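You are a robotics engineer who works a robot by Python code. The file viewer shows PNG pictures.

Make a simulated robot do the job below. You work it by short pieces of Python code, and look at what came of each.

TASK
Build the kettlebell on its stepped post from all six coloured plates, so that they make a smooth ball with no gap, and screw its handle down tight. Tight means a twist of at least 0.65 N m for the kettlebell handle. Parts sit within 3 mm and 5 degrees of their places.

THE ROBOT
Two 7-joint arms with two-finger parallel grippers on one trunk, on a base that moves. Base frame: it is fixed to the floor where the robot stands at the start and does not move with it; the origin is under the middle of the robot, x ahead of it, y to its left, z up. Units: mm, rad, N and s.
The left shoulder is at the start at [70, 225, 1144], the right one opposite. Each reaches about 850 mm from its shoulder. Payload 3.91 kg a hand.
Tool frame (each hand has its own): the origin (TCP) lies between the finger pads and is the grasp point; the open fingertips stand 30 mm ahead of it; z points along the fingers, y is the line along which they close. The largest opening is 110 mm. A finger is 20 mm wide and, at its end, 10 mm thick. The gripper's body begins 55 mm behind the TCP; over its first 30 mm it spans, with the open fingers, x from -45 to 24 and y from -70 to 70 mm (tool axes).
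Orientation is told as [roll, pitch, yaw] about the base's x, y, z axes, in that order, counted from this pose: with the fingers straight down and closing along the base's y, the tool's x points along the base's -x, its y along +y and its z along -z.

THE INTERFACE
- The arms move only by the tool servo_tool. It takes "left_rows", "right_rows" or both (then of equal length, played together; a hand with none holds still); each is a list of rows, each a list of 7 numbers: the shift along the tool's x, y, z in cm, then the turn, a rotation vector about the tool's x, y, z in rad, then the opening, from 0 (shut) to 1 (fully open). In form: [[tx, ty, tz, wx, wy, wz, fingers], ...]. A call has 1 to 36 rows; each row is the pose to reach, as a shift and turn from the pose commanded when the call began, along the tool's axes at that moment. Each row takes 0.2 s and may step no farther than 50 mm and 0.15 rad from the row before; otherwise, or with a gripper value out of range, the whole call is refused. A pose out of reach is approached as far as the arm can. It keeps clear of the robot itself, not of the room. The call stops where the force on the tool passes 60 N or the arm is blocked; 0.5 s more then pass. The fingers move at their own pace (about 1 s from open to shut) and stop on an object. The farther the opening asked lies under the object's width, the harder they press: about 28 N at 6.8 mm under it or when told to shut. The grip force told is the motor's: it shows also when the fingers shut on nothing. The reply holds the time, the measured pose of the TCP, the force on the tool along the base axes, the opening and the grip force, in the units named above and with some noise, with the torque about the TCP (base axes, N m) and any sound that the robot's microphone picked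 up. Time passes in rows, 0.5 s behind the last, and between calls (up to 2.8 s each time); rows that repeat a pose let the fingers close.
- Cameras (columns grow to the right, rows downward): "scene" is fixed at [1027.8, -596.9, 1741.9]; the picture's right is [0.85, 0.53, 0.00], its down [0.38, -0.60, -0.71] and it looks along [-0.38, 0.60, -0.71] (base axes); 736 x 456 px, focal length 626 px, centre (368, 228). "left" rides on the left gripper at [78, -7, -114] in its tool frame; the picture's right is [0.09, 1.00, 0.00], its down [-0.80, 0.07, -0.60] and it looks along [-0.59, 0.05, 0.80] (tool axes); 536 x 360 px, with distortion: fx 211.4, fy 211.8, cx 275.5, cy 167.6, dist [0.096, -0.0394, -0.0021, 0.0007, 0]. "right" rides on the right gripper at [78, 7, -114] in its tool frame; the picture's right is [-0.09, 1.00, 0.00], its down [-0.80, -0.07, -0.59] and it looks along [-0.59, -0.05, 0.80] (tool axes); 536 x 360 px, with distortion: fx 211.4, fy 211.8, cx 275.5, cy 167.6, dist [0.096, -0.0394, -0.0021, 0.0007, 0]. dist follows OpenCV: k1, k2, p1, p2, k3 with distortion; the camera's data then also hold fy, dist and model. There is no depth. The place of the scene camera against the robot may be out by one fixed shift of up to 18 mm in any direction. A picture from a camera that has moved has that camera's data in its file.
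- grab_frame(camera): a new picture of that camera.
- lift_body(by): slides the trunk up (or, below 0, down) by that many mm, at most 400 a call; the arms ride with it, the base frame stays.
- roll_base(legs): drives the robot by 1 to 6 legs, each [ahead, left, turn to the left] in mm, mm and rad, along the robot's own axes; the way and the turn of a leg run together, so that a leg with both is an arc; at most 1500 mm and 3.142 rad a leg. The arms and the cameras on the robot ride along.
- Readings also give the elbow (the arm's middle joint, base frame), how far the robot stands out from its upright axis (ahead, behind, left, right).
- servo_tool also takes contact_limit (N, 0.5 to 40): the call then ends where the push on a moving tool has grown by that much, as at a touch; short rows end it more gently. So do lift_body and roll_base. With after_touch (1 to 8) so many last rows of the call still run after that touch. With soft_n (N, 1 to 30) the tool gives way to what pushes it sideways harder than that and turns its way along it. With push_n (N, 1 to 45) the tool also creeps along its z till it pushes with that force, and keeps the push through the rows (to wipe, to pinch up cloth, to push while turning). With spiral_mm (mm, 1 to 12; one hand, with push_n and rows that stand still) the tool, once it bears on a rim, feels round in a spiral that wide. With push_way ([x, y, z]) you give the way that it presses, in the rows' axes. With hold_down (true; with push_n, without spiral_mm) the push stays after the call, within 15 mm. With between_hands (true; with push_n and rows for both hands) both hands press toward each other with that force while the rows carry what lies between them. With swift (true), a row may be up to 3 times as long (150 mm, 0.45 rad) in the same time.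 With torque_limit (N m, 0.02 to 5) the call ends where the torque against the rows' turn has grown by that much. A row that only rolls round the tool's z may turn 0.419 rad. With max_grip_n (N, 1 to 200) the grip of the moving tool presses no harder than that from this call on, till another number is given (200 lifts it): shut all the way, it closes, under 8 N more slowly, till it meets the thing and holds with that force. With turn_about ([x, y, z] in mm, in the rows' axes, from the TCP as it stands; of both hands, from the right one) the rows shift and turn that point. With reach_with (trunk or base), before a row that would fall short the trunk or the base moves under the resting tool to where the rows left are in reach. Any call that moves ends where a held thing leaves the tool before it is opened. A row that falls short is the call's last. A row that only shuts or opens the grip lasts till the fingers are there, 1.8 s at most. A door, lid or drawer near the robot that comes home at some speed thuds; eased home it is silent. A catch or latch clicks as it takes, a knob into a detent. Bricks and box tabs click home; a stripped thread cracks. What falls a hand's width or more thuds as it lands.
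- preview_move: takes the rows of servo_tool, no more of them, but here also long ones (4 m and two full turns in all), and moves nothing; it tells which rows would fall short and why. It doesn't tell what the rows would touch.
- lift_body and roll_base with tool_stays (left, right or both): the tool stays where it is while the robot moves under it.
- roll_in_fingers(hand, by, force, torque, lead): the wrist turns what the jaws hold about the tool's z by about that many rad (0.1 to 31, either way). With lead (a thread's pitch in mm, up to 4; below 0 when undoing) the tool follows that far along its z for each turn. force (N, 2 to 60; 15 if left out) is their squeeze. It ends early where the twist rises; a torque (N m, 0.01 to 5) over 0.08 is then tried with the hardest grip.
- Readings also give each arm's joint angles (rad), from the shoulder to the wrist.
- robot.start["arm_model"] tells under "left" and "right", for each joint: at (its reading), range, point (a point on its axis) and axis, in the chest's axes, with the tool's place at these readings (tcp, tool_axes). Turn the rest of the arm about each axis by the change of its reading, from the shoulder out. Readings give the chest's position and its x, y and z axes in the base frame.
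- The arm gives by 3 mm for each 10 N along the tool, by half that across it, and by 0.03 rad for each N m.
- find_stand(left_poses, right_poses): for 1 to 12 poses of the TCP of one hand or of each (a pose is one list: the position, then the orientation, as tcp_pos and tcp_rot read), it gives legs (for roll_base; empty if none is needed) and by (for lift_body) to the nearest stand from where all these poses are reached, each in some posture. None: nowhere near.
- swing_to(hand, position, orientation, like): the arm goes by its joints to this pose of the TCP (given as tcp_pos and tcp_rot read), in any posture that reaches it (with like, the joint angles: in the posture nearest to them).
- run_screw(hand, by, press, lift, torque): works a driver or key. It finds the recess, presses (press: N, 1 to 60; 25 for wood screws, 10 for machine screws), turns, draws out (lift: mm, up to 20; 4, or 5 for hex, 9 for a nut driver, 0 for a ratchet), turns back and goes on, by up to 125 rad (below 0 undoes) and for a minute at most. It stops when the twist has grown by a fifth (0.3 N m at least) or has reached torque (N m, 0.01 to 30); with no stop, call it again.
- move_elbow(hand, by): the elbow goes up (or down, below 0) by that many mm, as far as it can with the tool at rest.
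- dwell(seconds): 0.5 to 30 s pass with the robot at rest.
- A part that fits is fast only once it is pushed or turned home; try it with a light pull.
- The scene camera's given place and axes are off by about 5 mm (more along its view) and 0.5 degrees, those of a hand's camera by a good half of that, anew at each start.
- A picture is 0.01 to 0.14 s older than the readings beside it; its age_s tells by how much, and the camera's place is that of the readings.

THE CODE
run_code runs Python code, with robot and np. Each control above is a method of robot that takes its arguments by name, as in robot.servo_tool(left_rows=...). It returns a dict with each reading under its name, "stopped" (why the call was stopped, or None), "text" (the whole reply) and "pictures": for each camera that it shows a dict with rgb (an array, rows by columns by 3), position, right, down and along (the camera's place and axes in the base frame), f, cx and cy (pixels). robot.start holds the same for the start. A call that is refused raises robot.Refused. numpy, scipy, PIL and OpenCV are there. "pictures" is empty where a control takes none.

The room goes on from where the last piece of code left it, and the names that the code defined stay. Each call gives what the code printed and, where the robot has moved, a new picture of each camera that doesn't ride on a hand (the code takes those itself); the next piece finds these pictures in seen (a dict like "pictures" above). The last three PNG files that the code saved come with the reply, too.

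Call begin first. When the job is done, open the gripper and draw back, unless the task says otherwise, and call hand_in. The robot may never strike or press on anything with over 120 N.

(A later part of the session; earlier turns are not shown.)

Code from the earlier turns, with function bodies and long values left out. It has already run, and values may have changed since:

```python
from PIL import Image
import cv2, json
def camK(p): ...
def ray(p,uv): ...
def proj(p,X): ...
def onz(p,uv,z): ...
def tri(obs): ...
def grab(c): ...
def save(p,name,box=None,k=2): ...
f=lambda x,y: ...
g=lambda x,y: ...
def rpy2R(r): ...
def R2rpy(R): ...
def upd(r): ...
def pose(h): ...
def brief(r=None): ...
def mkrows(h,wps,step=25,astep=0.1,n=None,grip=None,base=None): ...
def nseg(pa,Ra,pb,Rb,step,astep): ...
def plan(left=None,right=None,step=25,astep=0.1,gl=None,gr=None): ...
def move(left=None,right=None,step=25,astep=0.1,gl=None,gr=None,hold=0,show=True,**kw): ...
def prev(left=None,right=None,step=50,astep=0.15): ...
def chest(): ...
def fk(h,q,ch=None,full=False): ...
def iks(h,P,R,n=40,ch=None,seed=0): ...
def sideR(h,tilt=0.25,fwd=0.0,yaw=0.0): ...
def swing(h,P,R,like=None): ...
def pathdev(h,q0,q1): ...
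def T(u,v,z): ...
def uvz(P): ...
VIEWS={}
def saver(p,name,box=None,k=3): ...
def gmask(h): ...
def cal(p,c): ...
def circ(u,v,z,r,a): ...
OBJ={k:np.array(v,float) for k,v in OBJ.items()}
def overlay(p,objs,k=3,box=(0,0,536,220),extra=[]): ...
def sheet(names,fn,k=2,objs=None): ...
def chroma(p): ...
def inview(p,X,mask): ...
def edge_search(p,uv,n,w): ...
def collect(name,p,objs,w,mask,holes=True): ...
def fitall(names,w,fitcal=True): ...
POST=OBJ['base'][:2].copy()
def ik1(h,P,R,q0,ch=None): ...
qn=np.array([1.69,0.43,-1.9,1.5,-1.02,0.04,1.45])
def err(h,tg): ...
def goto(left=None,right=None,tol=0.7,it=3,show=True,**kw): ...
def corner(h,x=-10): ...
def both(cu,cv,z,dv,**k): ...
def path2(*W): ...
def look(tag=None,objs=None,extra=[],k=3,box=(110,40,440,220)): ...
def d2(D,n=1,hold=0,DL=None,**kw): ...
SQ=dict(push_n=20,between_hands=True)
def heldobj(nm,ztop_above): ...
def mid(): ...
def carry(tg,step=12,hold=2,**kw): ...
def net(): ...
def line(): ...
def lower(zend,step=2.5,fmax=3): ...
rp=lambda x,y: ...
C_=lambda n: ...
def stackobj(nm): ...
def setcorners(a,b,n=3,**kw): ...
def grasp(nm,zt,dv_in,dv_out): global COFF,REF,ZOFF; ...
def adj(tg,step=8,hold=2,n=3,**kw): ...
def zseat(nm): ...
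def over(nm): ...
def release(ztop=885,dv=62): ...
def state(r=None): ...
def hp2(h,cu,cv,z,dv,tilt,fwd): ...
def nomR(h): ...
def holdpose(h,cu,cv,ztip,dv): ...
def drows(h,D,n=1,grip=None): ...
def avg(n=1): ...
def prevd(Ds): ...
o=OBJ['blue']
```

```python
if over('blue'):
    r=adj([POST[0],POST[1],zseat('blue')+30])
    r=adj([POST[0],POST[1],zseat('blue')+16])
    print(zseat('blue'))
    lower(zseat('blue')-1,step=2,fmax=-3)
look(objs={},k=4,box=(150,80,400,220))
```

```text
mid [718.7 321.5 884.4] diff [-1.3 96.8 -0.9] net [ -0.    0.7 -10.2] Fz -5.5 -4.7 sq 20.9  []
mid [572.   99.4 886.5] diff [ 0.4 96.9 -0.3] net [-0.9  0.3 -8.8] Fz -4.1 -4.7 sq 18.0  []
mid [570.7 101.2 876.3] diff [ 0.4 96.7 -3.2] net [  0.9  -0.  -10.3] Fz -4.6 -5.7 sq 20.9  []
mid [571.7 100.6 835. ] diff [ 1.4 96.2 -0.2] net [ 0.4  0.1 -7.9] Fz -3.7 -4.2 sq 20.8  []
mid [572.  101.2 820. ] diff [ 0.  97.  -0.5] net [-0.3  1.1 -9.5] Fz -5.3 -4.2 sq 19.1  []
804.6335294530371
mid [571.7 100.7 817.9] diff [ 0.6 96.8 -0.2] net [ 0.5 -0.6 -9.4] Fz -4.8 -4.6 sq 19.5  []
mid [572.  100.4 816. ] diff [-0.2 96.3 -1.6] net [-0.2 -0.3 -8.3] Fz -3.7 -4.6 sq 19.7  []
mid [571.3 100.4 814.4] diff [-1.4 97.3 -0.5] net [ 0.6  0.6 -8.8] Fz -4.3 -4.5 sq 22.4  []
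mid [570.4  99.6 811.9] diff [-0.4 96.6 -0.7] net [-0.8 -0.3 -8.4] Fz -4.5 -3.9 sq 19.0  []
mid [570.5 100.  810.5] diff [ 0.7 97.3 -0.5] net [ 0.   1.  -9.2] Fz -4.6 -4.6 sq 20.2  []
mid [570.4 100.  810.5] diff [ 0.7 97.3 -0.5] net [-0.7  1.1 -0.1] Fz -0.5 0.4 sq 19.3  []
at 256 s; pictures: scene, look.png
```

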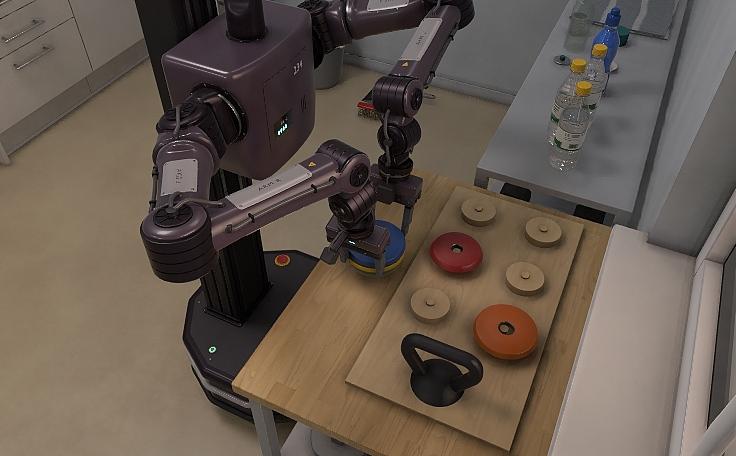

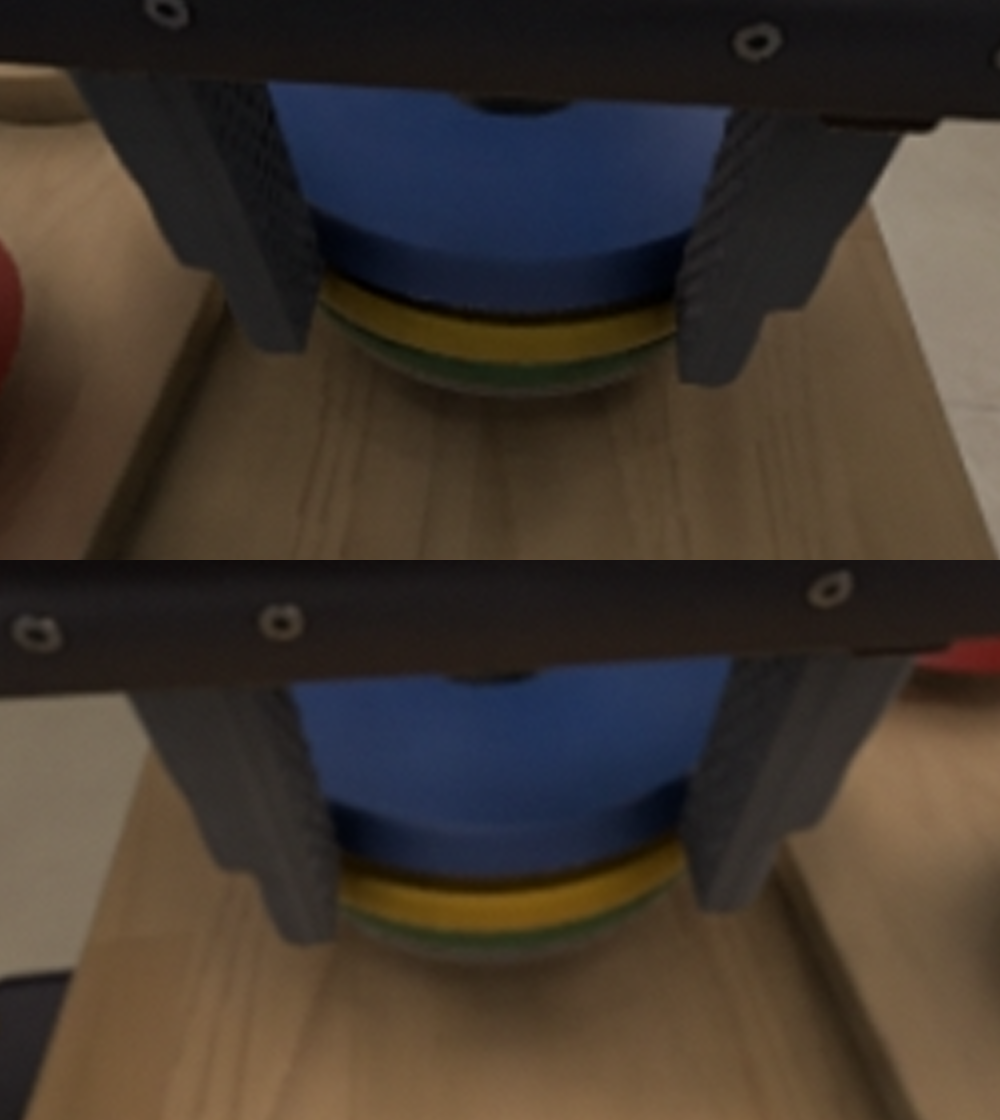

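```python
def soft_release():
    r=d2([0,-14,0],28,hold=1,DL=[0,14,0]);line()
    print([l for l in r['text'].split('\n') if not any(l.startswith(x) for x in ['time','left','right','trunk travel','robot x','stands out','chest '])])
    release()
soft_release()
look(objs={'g':stackobj('blue')},k=4,box=(150,50,400,210))
```

```text
mid [570.1  99.4 810.4] diff [ -1.8 100.4  -0.7] net [ 2.4  1.8 -1. ] Fz -0.8 -0.2 sq 1.6 stopped in row 20 (left hand): the held thing left the tool; the commanded pose is now the measured one []
['stopped in row 20 (left hand): the held thing left the tool; the commanded pose is now the measured one']
mid [571.4 102.6 809.8] diff [ -1.  121.9  -0.7] net [-0.1 -1.  -0.1] Fz -0.1 0.0 sq -0.5  []
mid [570.3 102.3 886.1] diff [ -2.9 119.2   3.7] net [0.8 0.4 0.8] Fz 0.0 0.8 sq 0.5  []
at 265 s; pictures: scene, look.png
```

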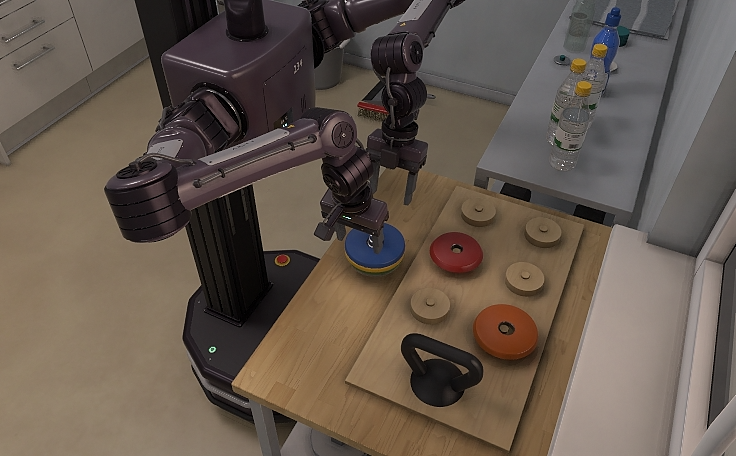

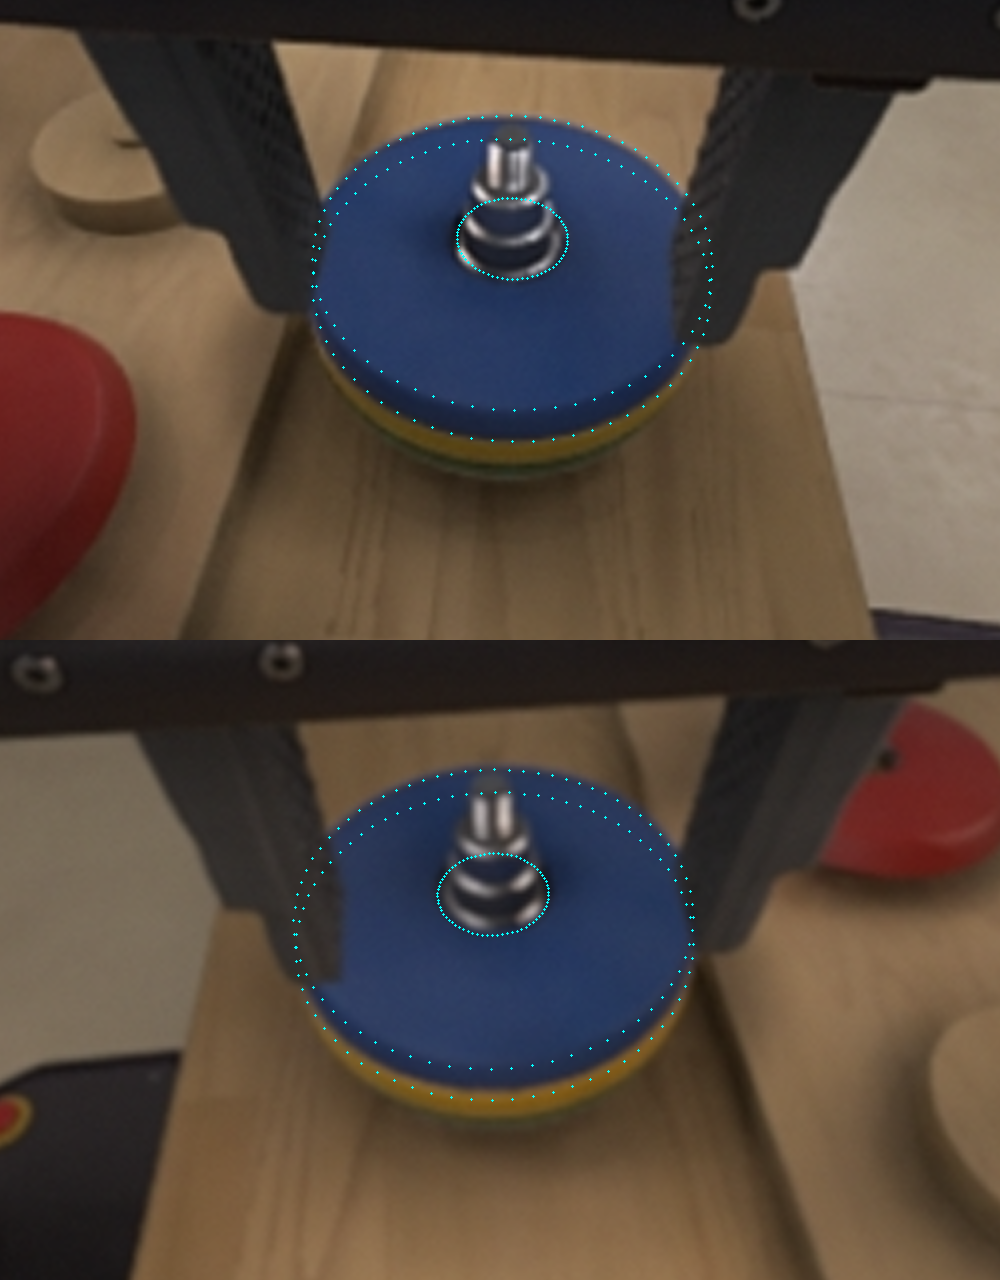

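```python
o=OBJ['orange'];c,C=chest();print(uvz(c))
for bv in [20,50,80]:
  ch=(T(uvz(c)[0]+2,bv,uvz(c)[2]),C);out=[]
  for h,tl,fw in [('left',.35,0),('left',.35,.03),('right',.2,0),('right',.2,.03)]:
    mm=[]
    for z in [820,786]:
        q,e,m=ik1(h,*hp2(h,o[0],o[1],z,45,tl,fw),qn,ch);mm.append(round(float(m if e<1 else -e),2))
    out.append((h[0],tl,fw,mm,round(float(q[3]),2)))
  print(bv,out)
```

```text
[ 198.949  195.815 1073.8  ]
20 [('l', 0.35, 0, [0.25, 0.26], 0.6), ('l', 0.35, 0.03, [0.33, 0.35], 0.63), ('r', 0.2, 0, [0.03, 0.04], 0.55), ('r', 0.2, 0.03, [0.13, 0.14], 0.58)]
50 [('l', 0.35, 0, [0.22, 0.22], 0.57), ('l', 0.35, 0.03, [0.3, 0.31], 0.6), ('r', 0.2, 0, [0.08, 0.1], 0.58), ('r', 0.2, 0.03, [0.18, 0.2], 0.61)]
80 [('l', 0.35, 0, [0.17, 0.16], 0.54), ('l', 0.35, 0.03, [0.25, 0.25], 0.57), ('r', 0.2, 0, [0.11, 0.13], 0.6), ('r', 0.2, 0.03, [0.21, 0.24], 0.63)]
at 265 s; pictures: none, as the robot has not moved
```

```python
r=upd(robot.roll_base(legs=[[2,-125,0]]));print(r['stopped'],uvz(r['chest position']),r['robot x, y, heading']);line()
TL={'left':0.33,'right':0.2};FW=0.03
r=goto(**both(740,o[1],885,57),tol=2,it=1)
prev(**path2(both(o[0]-20,o[1],850,57),both(o[0],o[1],825,57),both(o[0],o[1],786,57),both(o[0],o[1],786,38),both(o[0],o[1],825,38),both(800,o[1],885,38)),step=15)
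```

```text
None [ 201.967   65.444 1073.9  ] [188.7, 90.7, 0.117]
mid [572.5 -27.9 885.6] diff [ -1.7 119.9   1.8] net [-0.5  0.2  0.6] Fz -0.4 1.0 sq 0.5  []
stopped None {'left': [array([ 0.1,  0.2, -0.8]), array([ 0.   , -0.002,  0.002])], 'right': [array([-0.6,  0.7, -0.3]), array([ 0.003,  0.   , -0.   ])]}
   left F [ 0.7  0.6 -0.4] q [1.944, 0.449, -1.826, 1.513, -1.169, 0.466, 1.152]
   right F [-0.3  0.3 -0.7] q [2.087, 0.525, -2.005, 1.567, -1.206, 0.515, 1.077]
every row is in reach
at 270 s; pictures: scene
```

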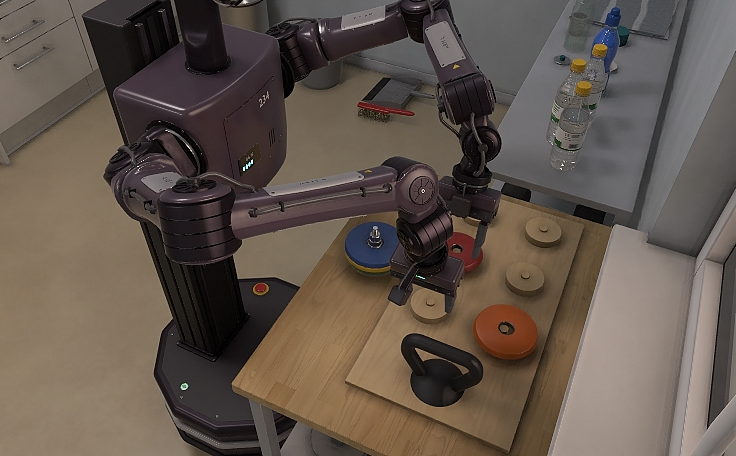

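```python
r=move(**path2(both(o[0]-20,o[1],850,57),both(o[0],o[1],828,57)),hold=2,show=False);line()
look(objs={'o':o},k=3)
Image.open('look.png').save('a.png')
if grasp('orange',786.3,51.5,56.5):
    r=d2([0,0,15],5,hold=4,**SQ);line()
look(objs={'g':heldobj('orange',ZOFF)},k=4,box=(150,80,400,220))
```

```text
mid [873.2  27.6 828.6] diff [ -0.8 114.2  -0. ] net [-1.  -0.8 -0.1] Fz -0.1 0.0 sq -0.5  []
mid [873.5  29.5 815. ] diff [  0.8 110.3  -2.1] net [-0.2 -0.5  1.4] Fz 0.5 0.9 sq -0.7  []
mid [874.2  28.7 789.4] diff [ -2.7 113.   -1.5] net [-0.  -0.4 -0.2] Fz 0.1 -0.3 sq -0.5  []
mid [874.7  29.5 785.1] diff [  1.3 105.    4.4] net [ 0.   0.3 -1.5] Fz -0.3 -1.2 sq 0.2  []
t 280.8 stop: None | mid [874.2  28.3 784.4] diff [-1.6 92.5  3.1]
   left F [-4.1 18.9 -0.4] T [ 0.42  0.07 -0.35] rot [-0.025  0.027 -0.005] gap 67.2 4.6
   right F [ -1.8 -18.6   0.2] T [-0.39 -0.04  0.2 ] rot [0.021 0.033 0.008] gap 67.0 3.0
REF [-1.557  3.122] ZOFF 17.162204762142096 mid [874.203  28.283 784.438]
mid [876.3  29.  798.1] diff [ 0.2 90.   1.9] net [-0.6 -0.6 -9.1] Fz -4.6 -4.5 sq 19.4  []
at 283 s; pictures: scene, a.png, look.png
```

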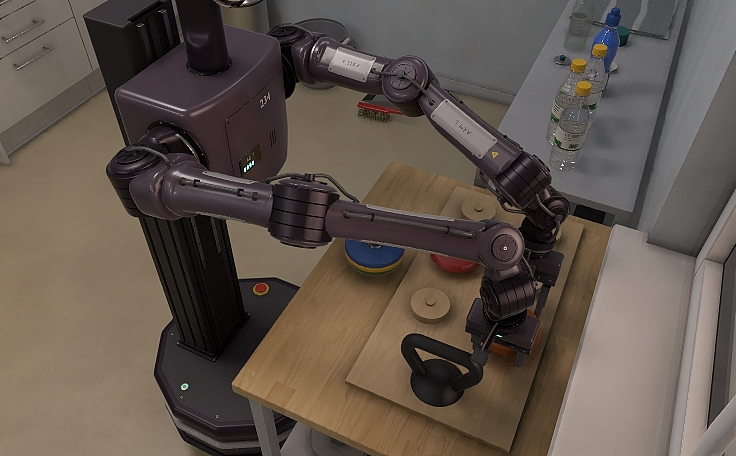

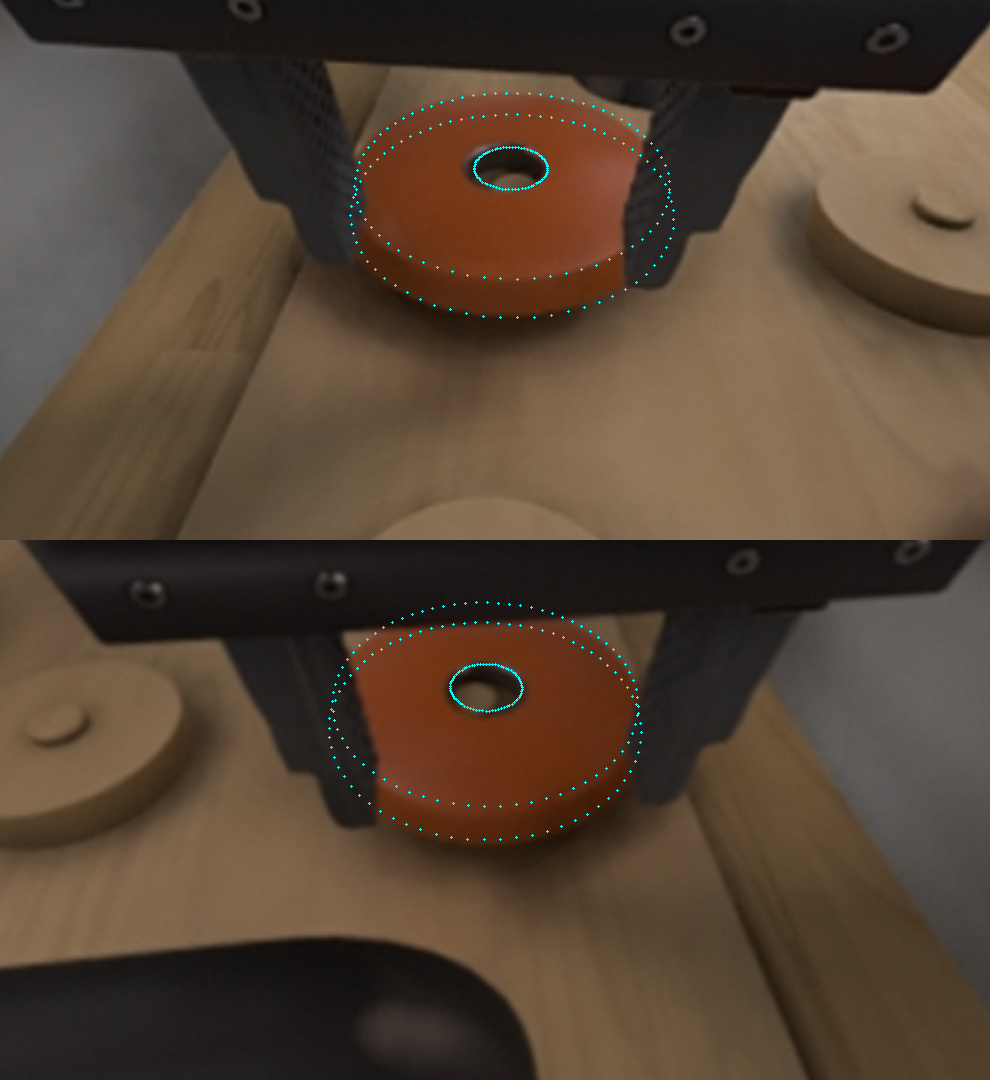

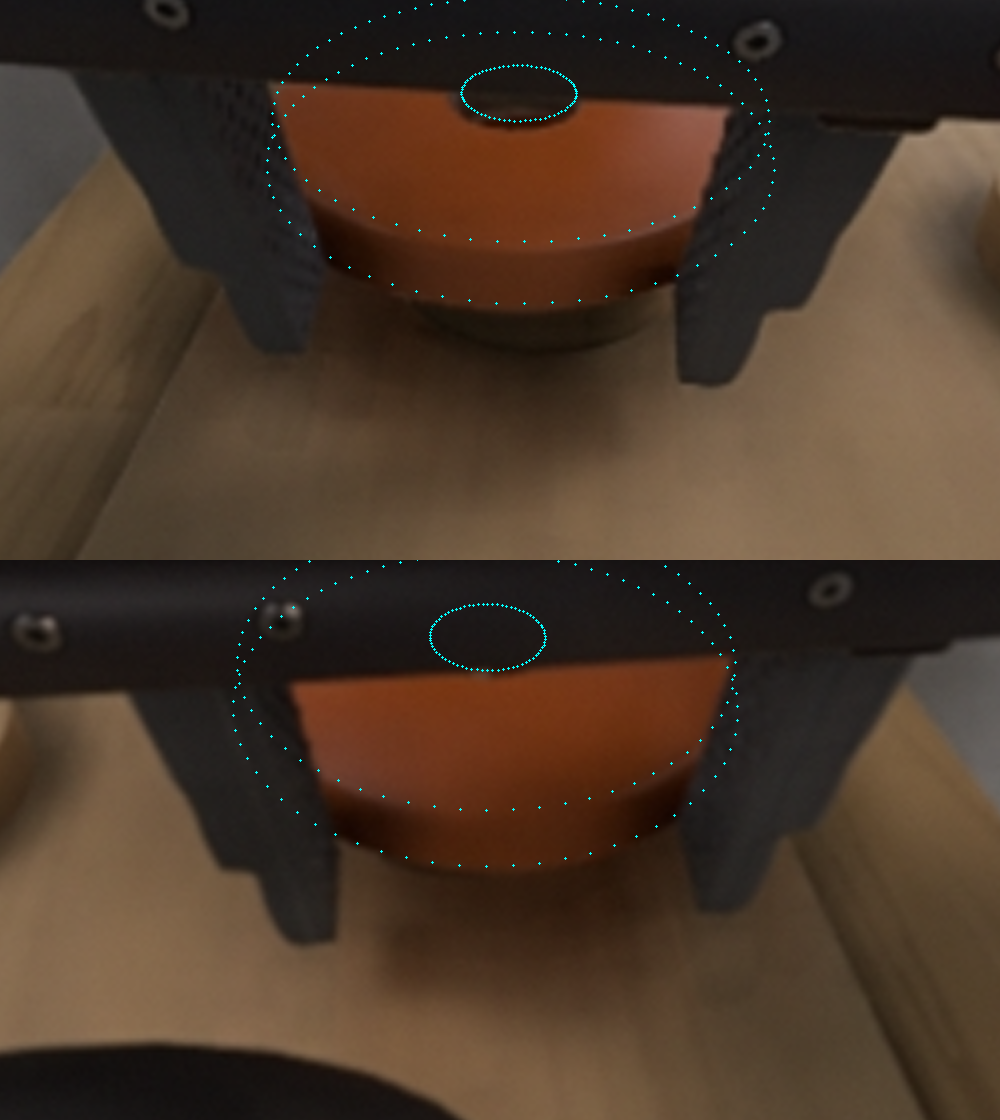

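```python
REF=np.array([-0.7,2.5])
r=carry([872,29,835]);line()
r=carry([800,40,885]);line()
if over('orange'):
    r=adj([POST[0],POST[1],zseat('orange')+30])
    r=adj([POST[0],POST[1],zseat('orange')+16])
    print(zseat('orange'))
    lower(zseat('orange')-1,step=2,fmax=-3)
look(objs={},k=4,box=(150,80,400,220))
```

```text
mid [872.6  28.6 835.2] diff [-2.  91.8  4. ] net [-0.5  0.7 -9.1] Fz -4.3 -4.8 sq 20.5  []
mid [797.5  40.4 883.1] diff [-0.7 91.9  4.6] net [ 0.8  0.5 -9.8] Fz -4.8 -5.0 sq 20.8  []
mid [796.4  39.6 886.2] diff [-0.6 90.9  4.7] net [ 0.1  0.3 -8.4] Fz -4.4 -4.0 sq 20.2  []
mid [571.1 100.7 885.7] diff [ 1.2 91.   4.1] net [ -0.3   0.1 -10. ] Fz -5.6 -4.4 sq 20.3  []
mid [572.3 102.  875.1] diff [ 0.  91.7  2.2] net [ 0.4  0.4 -9.2] Fz -4.1 -5.1 sq 19.6  []
mid [570.5 100.  846.8] diff [-0.9 92.4  3.1] net [ 1.   0.9 -8.7] Fz -4.1 -4.6 sq 19.5  []
mid [571.  101.1 831.4] diff [ 0.1 91.   2. ] net [-0.1 -0.6 -7.6] Fz -4.3 -3.3 sq 20.4  []
816.037795237858
mid [571.6  99.9 830.5] diff [-0.7 92.2  0.8] net [ 0.4 -0.  -9.2] Fz -4.6 -4.6 sq 20.1  []
mid [570.8 100.7 827.7] diff [-0.  90.9  1. ] net [ 0.2 -1.6 -7.9] Fz -3.9 -4.0 sq 18.8  []
mid [571.2 101.1 826.1] diff [-1.2 91.5  1.4] net [ 0.6  0.3 -7.8] Fz -3.9 -3.9 sq 20.4  []
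mid [572.  101.1 823.9] diff [-1.3 91.6  1.4] net [-0.6  0.6 -7.2] Fz -3.8 -3.4 sq 20.2  []
mid [571.6 101.3 823.3] diff [-1.9 92.1  0.5] net [-0.3  0.6 -1.7] Fz -1.9 0.2 sq 20.8  []
at 302 s; pictures: scene, look.png
```

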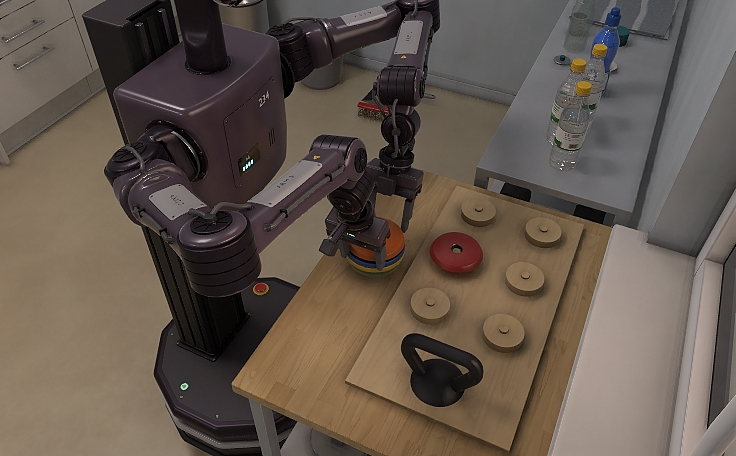

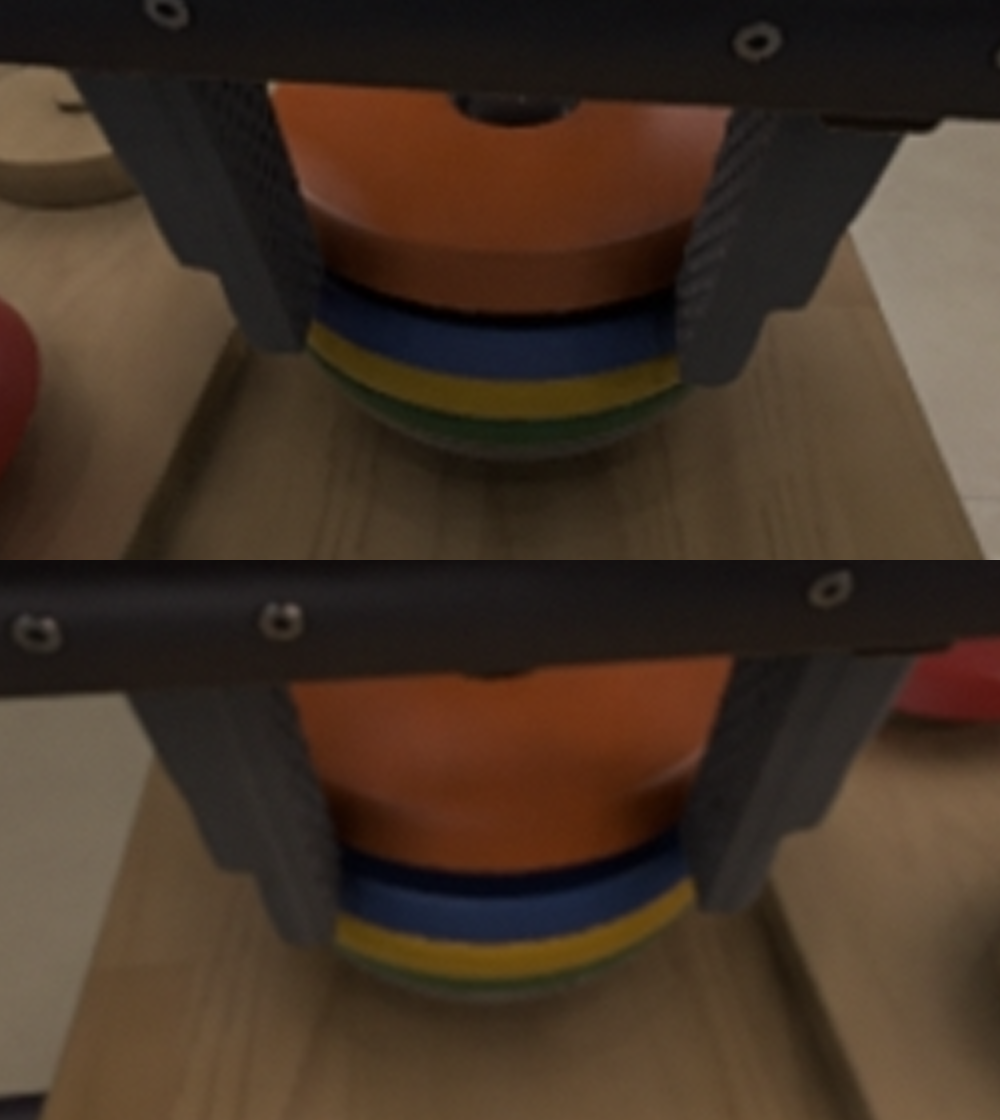

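```python
soft_release()
look(objs={'g':stackobj('orange')},k=4,box=(150,50,400,210))
TL={'left':0.27,'right':0.27};FW=0
o=OBJ['red']
prev(**path2(both(o[0],o[1],885,53),both(o[0],o[1],786,53),both(o[0],o[1],786,33)),step=20)
```

```text
mid [570.6 100.4 823.6] diff [-0.4 95.4  1.8] net [-1.   0.1 -1.1] Fz -1.6 0.5 sq 3.0 stopped in row 17 (right hand): the held thing left the tool; the commanded pose is now the measured one []
['stopped in row 17 (right hand): the held thing left the tool; the commanded pose is now the measured one']
mid [574.2 100.7 823.2] diff [ -2.  120.1   1.9] net [-0.6 -0.3 -0.9] Fz -0.5 -0.4 sq 0.5  []
mid [572.  101.5 885.8] diff [  0.3 123.    3. ] net [ 0.2 -0.2  0.8] Fz 0.8 0.0 sq 0.4  []
every row is in reach
at 310 s; pictures: scene, look.png
```

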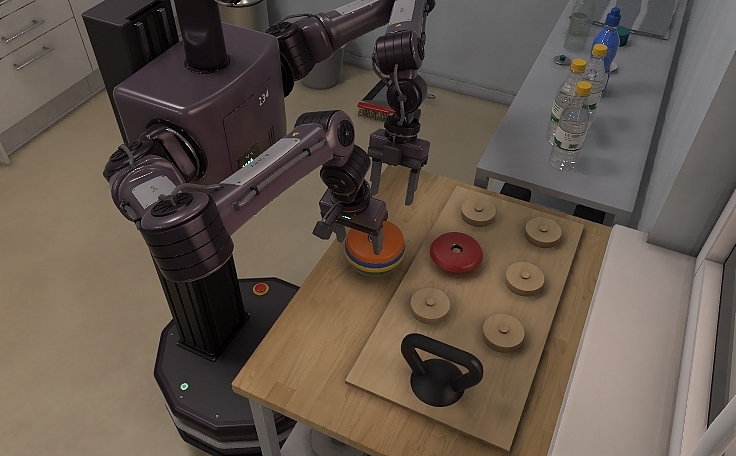

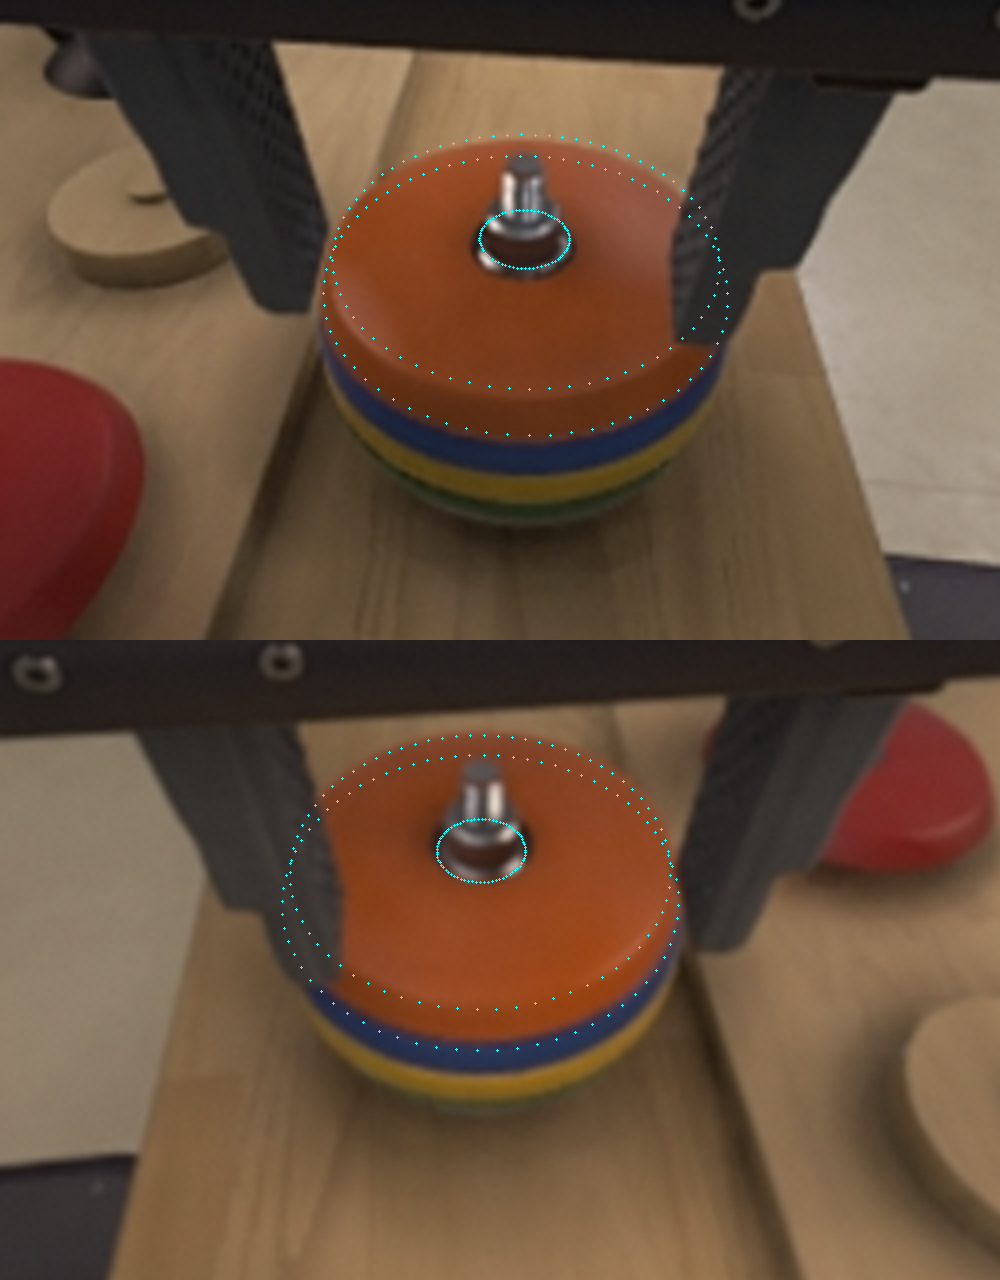

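```python
r=goto(**both(o[0],o[1],880,52),tol=2,it=1)
if grasp('red',786.5,46.5,52):
    r=d2([0,0,15],5,hold=4,**SQ);line()
look(objs={'g':heldobj('red',ZOFF)},k=4,box=(150,80,400,220))
```

```text
stopped None {'left': [array([-0.9, -1.4,  0.5]), array([-0.003,  0.003, -0.004])], 'right': [array([-1. , -1.8,  3.1]), array([-0.004,  0.004,  0.002])]}
   left F [0.1 0.6 0.4] q [2.021, 0.752, -1.923, 1.63, -1.29, 0.487, 0.916]
   right F [-0.1 -0.3  0.3] q [1.937, 0.223, -1.815, 1.419, -1.183, 0.461, 1.292]
mid [721.1 176.5 815.2] diff [ -0.  103.1   1.3] net [0.4 0.5 0.9] Fz -0.2 1.1 sq 0.6  []
mid [723.8 175.8 788.8] diff [ -0.8 104.7  -0.1] net [-1.1 -0.2  0. ] Fz 0.1 -0.1 sq -0.5  []
mid [721.1 175.8 786.6] diff [ 2.4 94.   2.1] net [0.  0.9 0.2] Fz 0.2 0.0 sq 1.0  []
t 322.7 stop: None | mid [722.4 175.3 785.1] diff [ 0.1 80.8  0.2]
   left F [-0.8 20.4  0.9] T [ 0.46  0.04 -0.06] rot [-0.02  -0.009 -0.01 ] gap 67.1 3.9
   right F [ -1.7 -19.2   1. ] T [-0.35  0.05  0.1 ] rot [ 0.031 -0.003  0.008] gap 67.7 4.1
REF [0.127 0.188] ZOFF 16.48598436552186 mid [722.445 175.309 785.114]
mid [722.5 174.3 797.6] diff [ 1.3 81.4  0.6] net [-0.9  0.  -5.9] Fz -2.8 -3.1 sq 20.3  []
at 325 s; pictures: scene, look.png
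```

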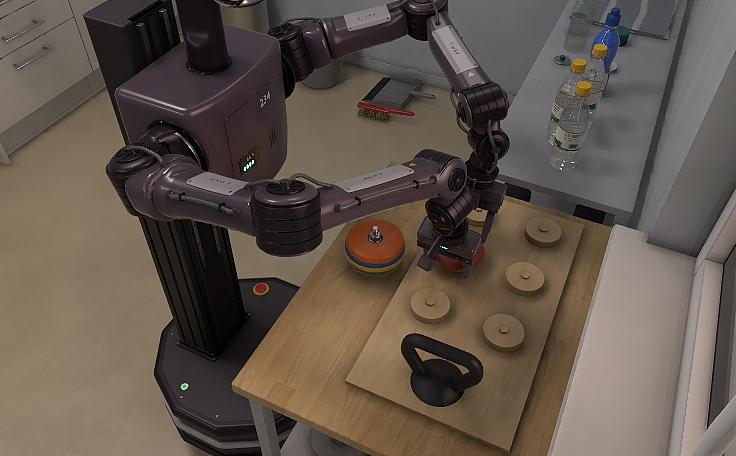

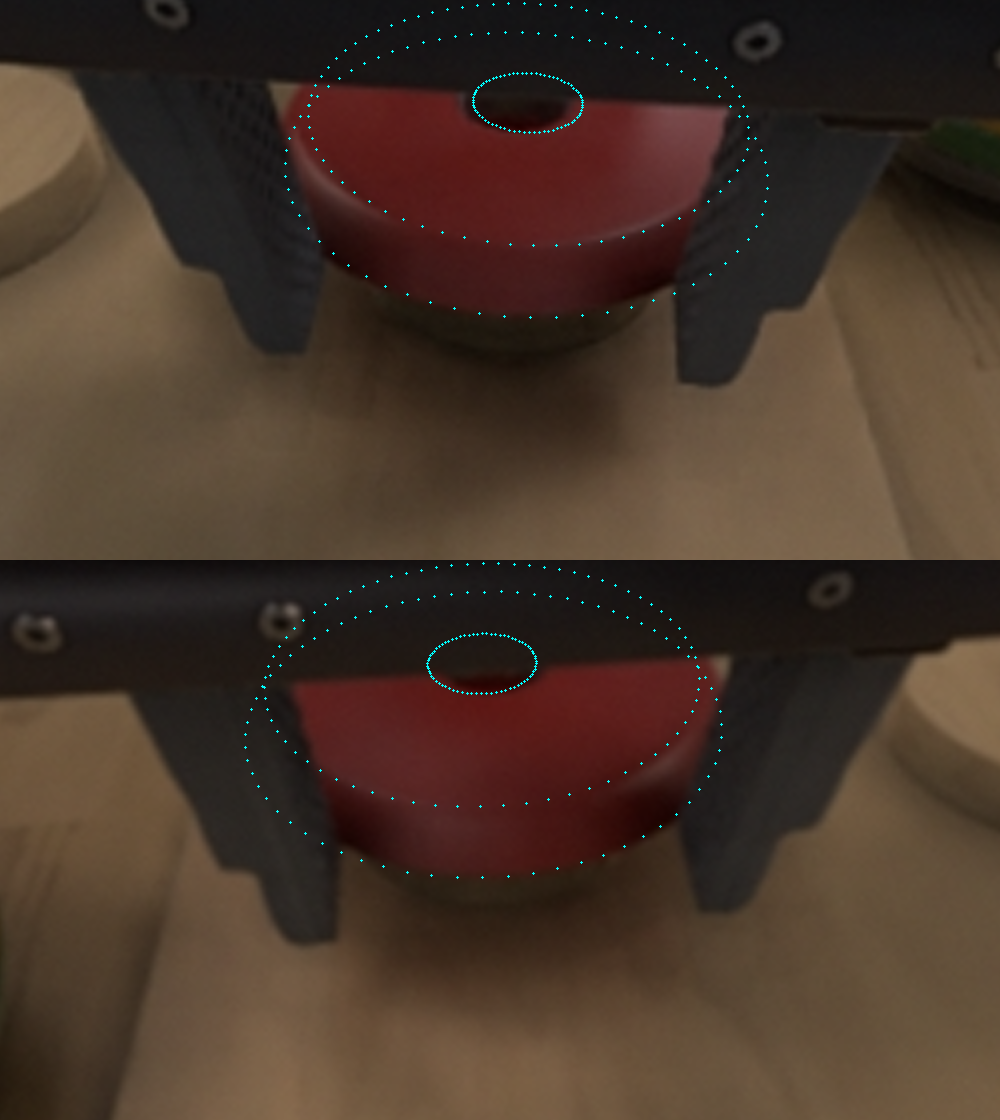

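```python
if over('red'):
    r=adj([POST[0],POST[1]+0.3,zseat('red')+28])
    r=adj([POST[0],POST[1]+0.3,zseat('red')+16])
    print(zseat('red'))
    lower(zseat('red')-1,step=2,fmax=-2.5)
look(objs={},k=4,box=(150,80,400,220))
```

```text
mid [723.7 175.4 885.7] diff [ 0.7 82.3  0.7] net [-0.5  0.6 -6.4] Fz -3.5 -2.9 sq 19.6  []
mid [570.2 100.7 886.3] diff [-1.4 81.5  1.2] net [-0.2 -0.4 -6.6] Fz -3.8 -2.8 sq 20.3  []
mid [572.1 100.6 875.4] diff [ 0.5 81.2  0.7] net [-0.3 -0.8 -5.9] Fz -2.8 -3.1 sq 19.9  []
mid [571.2 101.3 857.1] diff [ 0.3 81.6 -2. ] net [ 0.8  0.1 -2.9] Fz -0.3 -2.6 sq 19.9  []
mid [572.4 100.1 845.1] diff [ 1.  80.6  1.2] net [-0.9 -0.4 -7.8] Fz -3.6 -4.2 sq 20.2  []
828.7140156344782
mid [571.7  99.8 842.6] diff [-0.8 81.8  1.1] net [-0.4  0.1 -7.9] Fz -3.6 -4.3 sq 19.6  []
mid [570.4 100.3 840.7] diff [ 0.3 80.7  0.5] net [ 0.2  0.3 -6.2] Fz -2.3 -3.9 sq 20.6  []
mid [572.4 100.8 839.2] diff [ 0.9 81.6  2.8] net [-0.8 -1.1 -5.6] Fz -2.7 -2.9 sq 20.4  []
mid [571.4 100.6 836.2] diff [-1.1 80.7  0.4] net [-1.   1.7 -6.1] Fz -2.8 -3.3 sq 21.6  []
mid [570.8 100.8 835.8] diff [-0.8 80.9  0.9] net [-2.  -1.2 -6.5] Fz -2.9 -3.6 sq 18.5  []
mid [571.5 100.6 834.7] diff [ 0.3 80.6  0.8] net [-2.4 -0.3 -1.7] Fz -0.4 -1.3 sq 19.1  []
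at 341 s; pictures: scene, look.png
```

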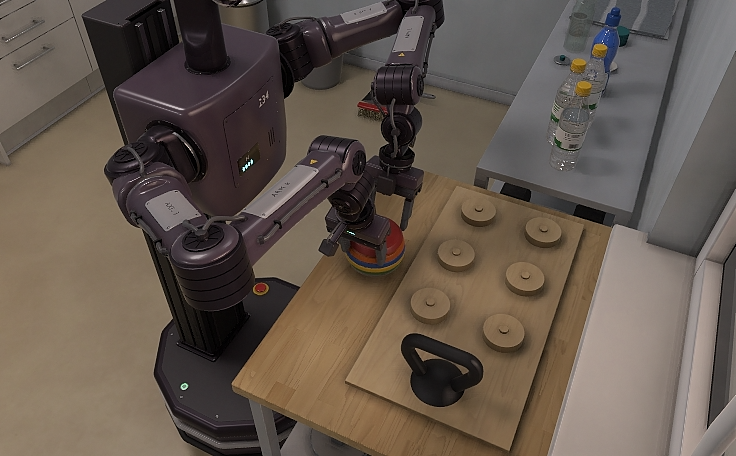

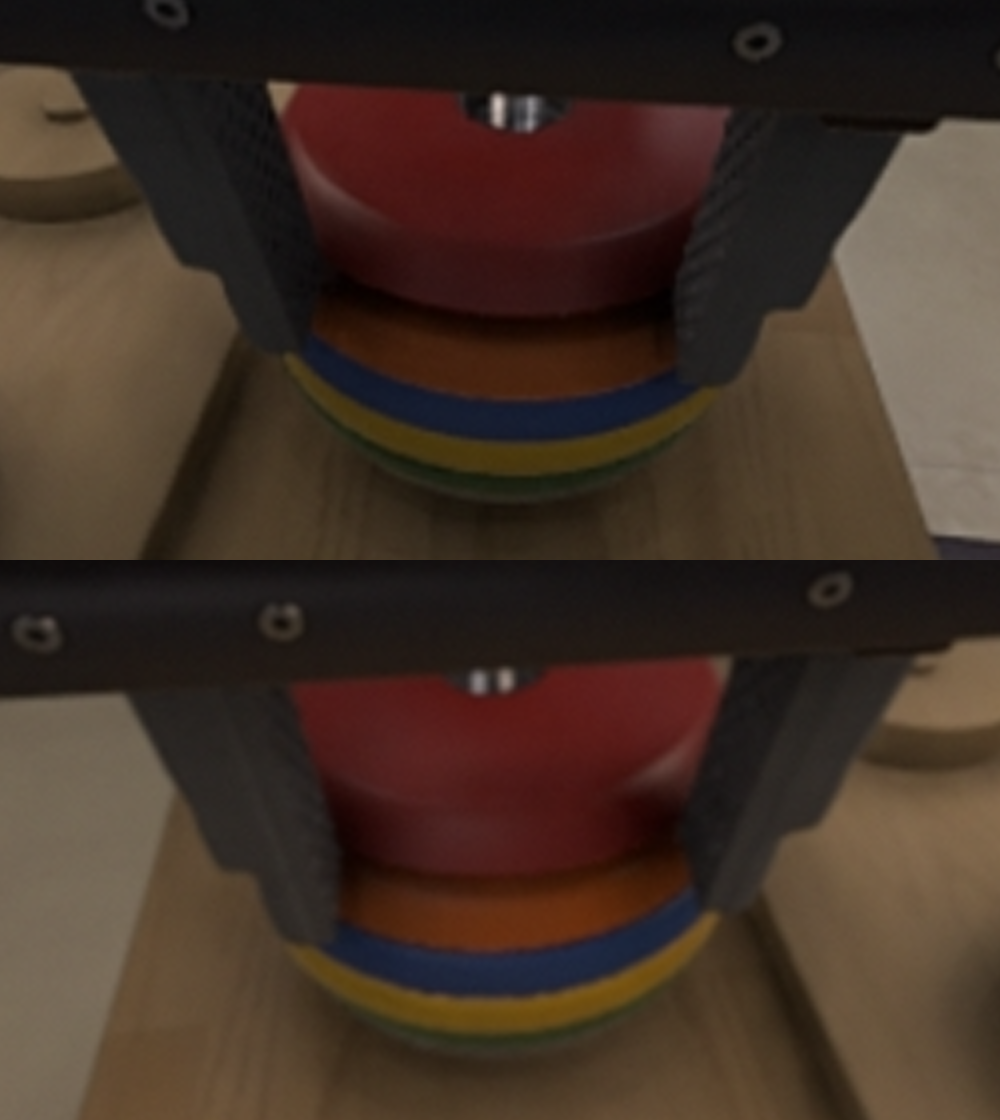

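```python
soft_release()
look(tag='9',objs={'g':stackobj('red')},k=4,box=(150,50,400,210))
r=move(left=[(T(572,200,930),sideR('left',0.5)),(T(572,185,850),sideR('left',0.8))],right=[(T(572,-10,930),sideR('right',0.5)),(T(572,15,850),sideR('right',0.8))],gl=1,gr=1,hold=3)
VIEWS['L10']=grab('left');VIEWS['R10']=grab('right')
a=cv2.resize(VIEWS['L10']['rgb'][40:220,150:400],None,fx=4,fy=4,interpolation=cv2.INTER_CUBIC)[::-1,::-1]
b=cv2.resize(VIEWS['R10']['rgb'][40:220,150:400],None,fx=4,fy=4,interpolation=cv2.INTER_CUBIC)[::-1,::-1]
Image.fromarray(np.vstack([a,b])).save('b.png')
```

```text
mid [571.4 100.5 835. ] diff [ 0.9 84.1  1.2] net [0.9 1.4 1.1] Fz 0.6 0.5 sq 1.8 stopped in row 21 (left hand): the held thing left the tool; the commanded pose is now the measured one []
['stopped in row 21 (left hand): the held thing left the tool; the commanded pose is now the measured one']
mid [570.9 100.5 835.4] diff [  1.  124.4  -2.5] net [ 1.5 -0.5  0.1] Fz 0.5 -0.4 sq -0.3  []
mid [570.5 100.7 885.8] diff [  0.5 124.2  -0.7] net [-0.2  1.2 -1.1] Fz -0.4 -0.7 sq 0.2  []
t 351.7 stopped None
  left [550.5, 244.9, 849.8] [0.0, -0.801, -1.457] F [-0.3, -0.3, 0.3] T [0.0, 0.02, 0.0] gap 109.9 0.1
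  right [566.3, 79.0, 849.2] [-0.004, -0.794, 1.68] F [-0.6, 0.1, -0.2] T [-0.01, 0.02, 0.02] gap 109.7 0.0
at 352 s; pictures: scene, look.png, b.png
```

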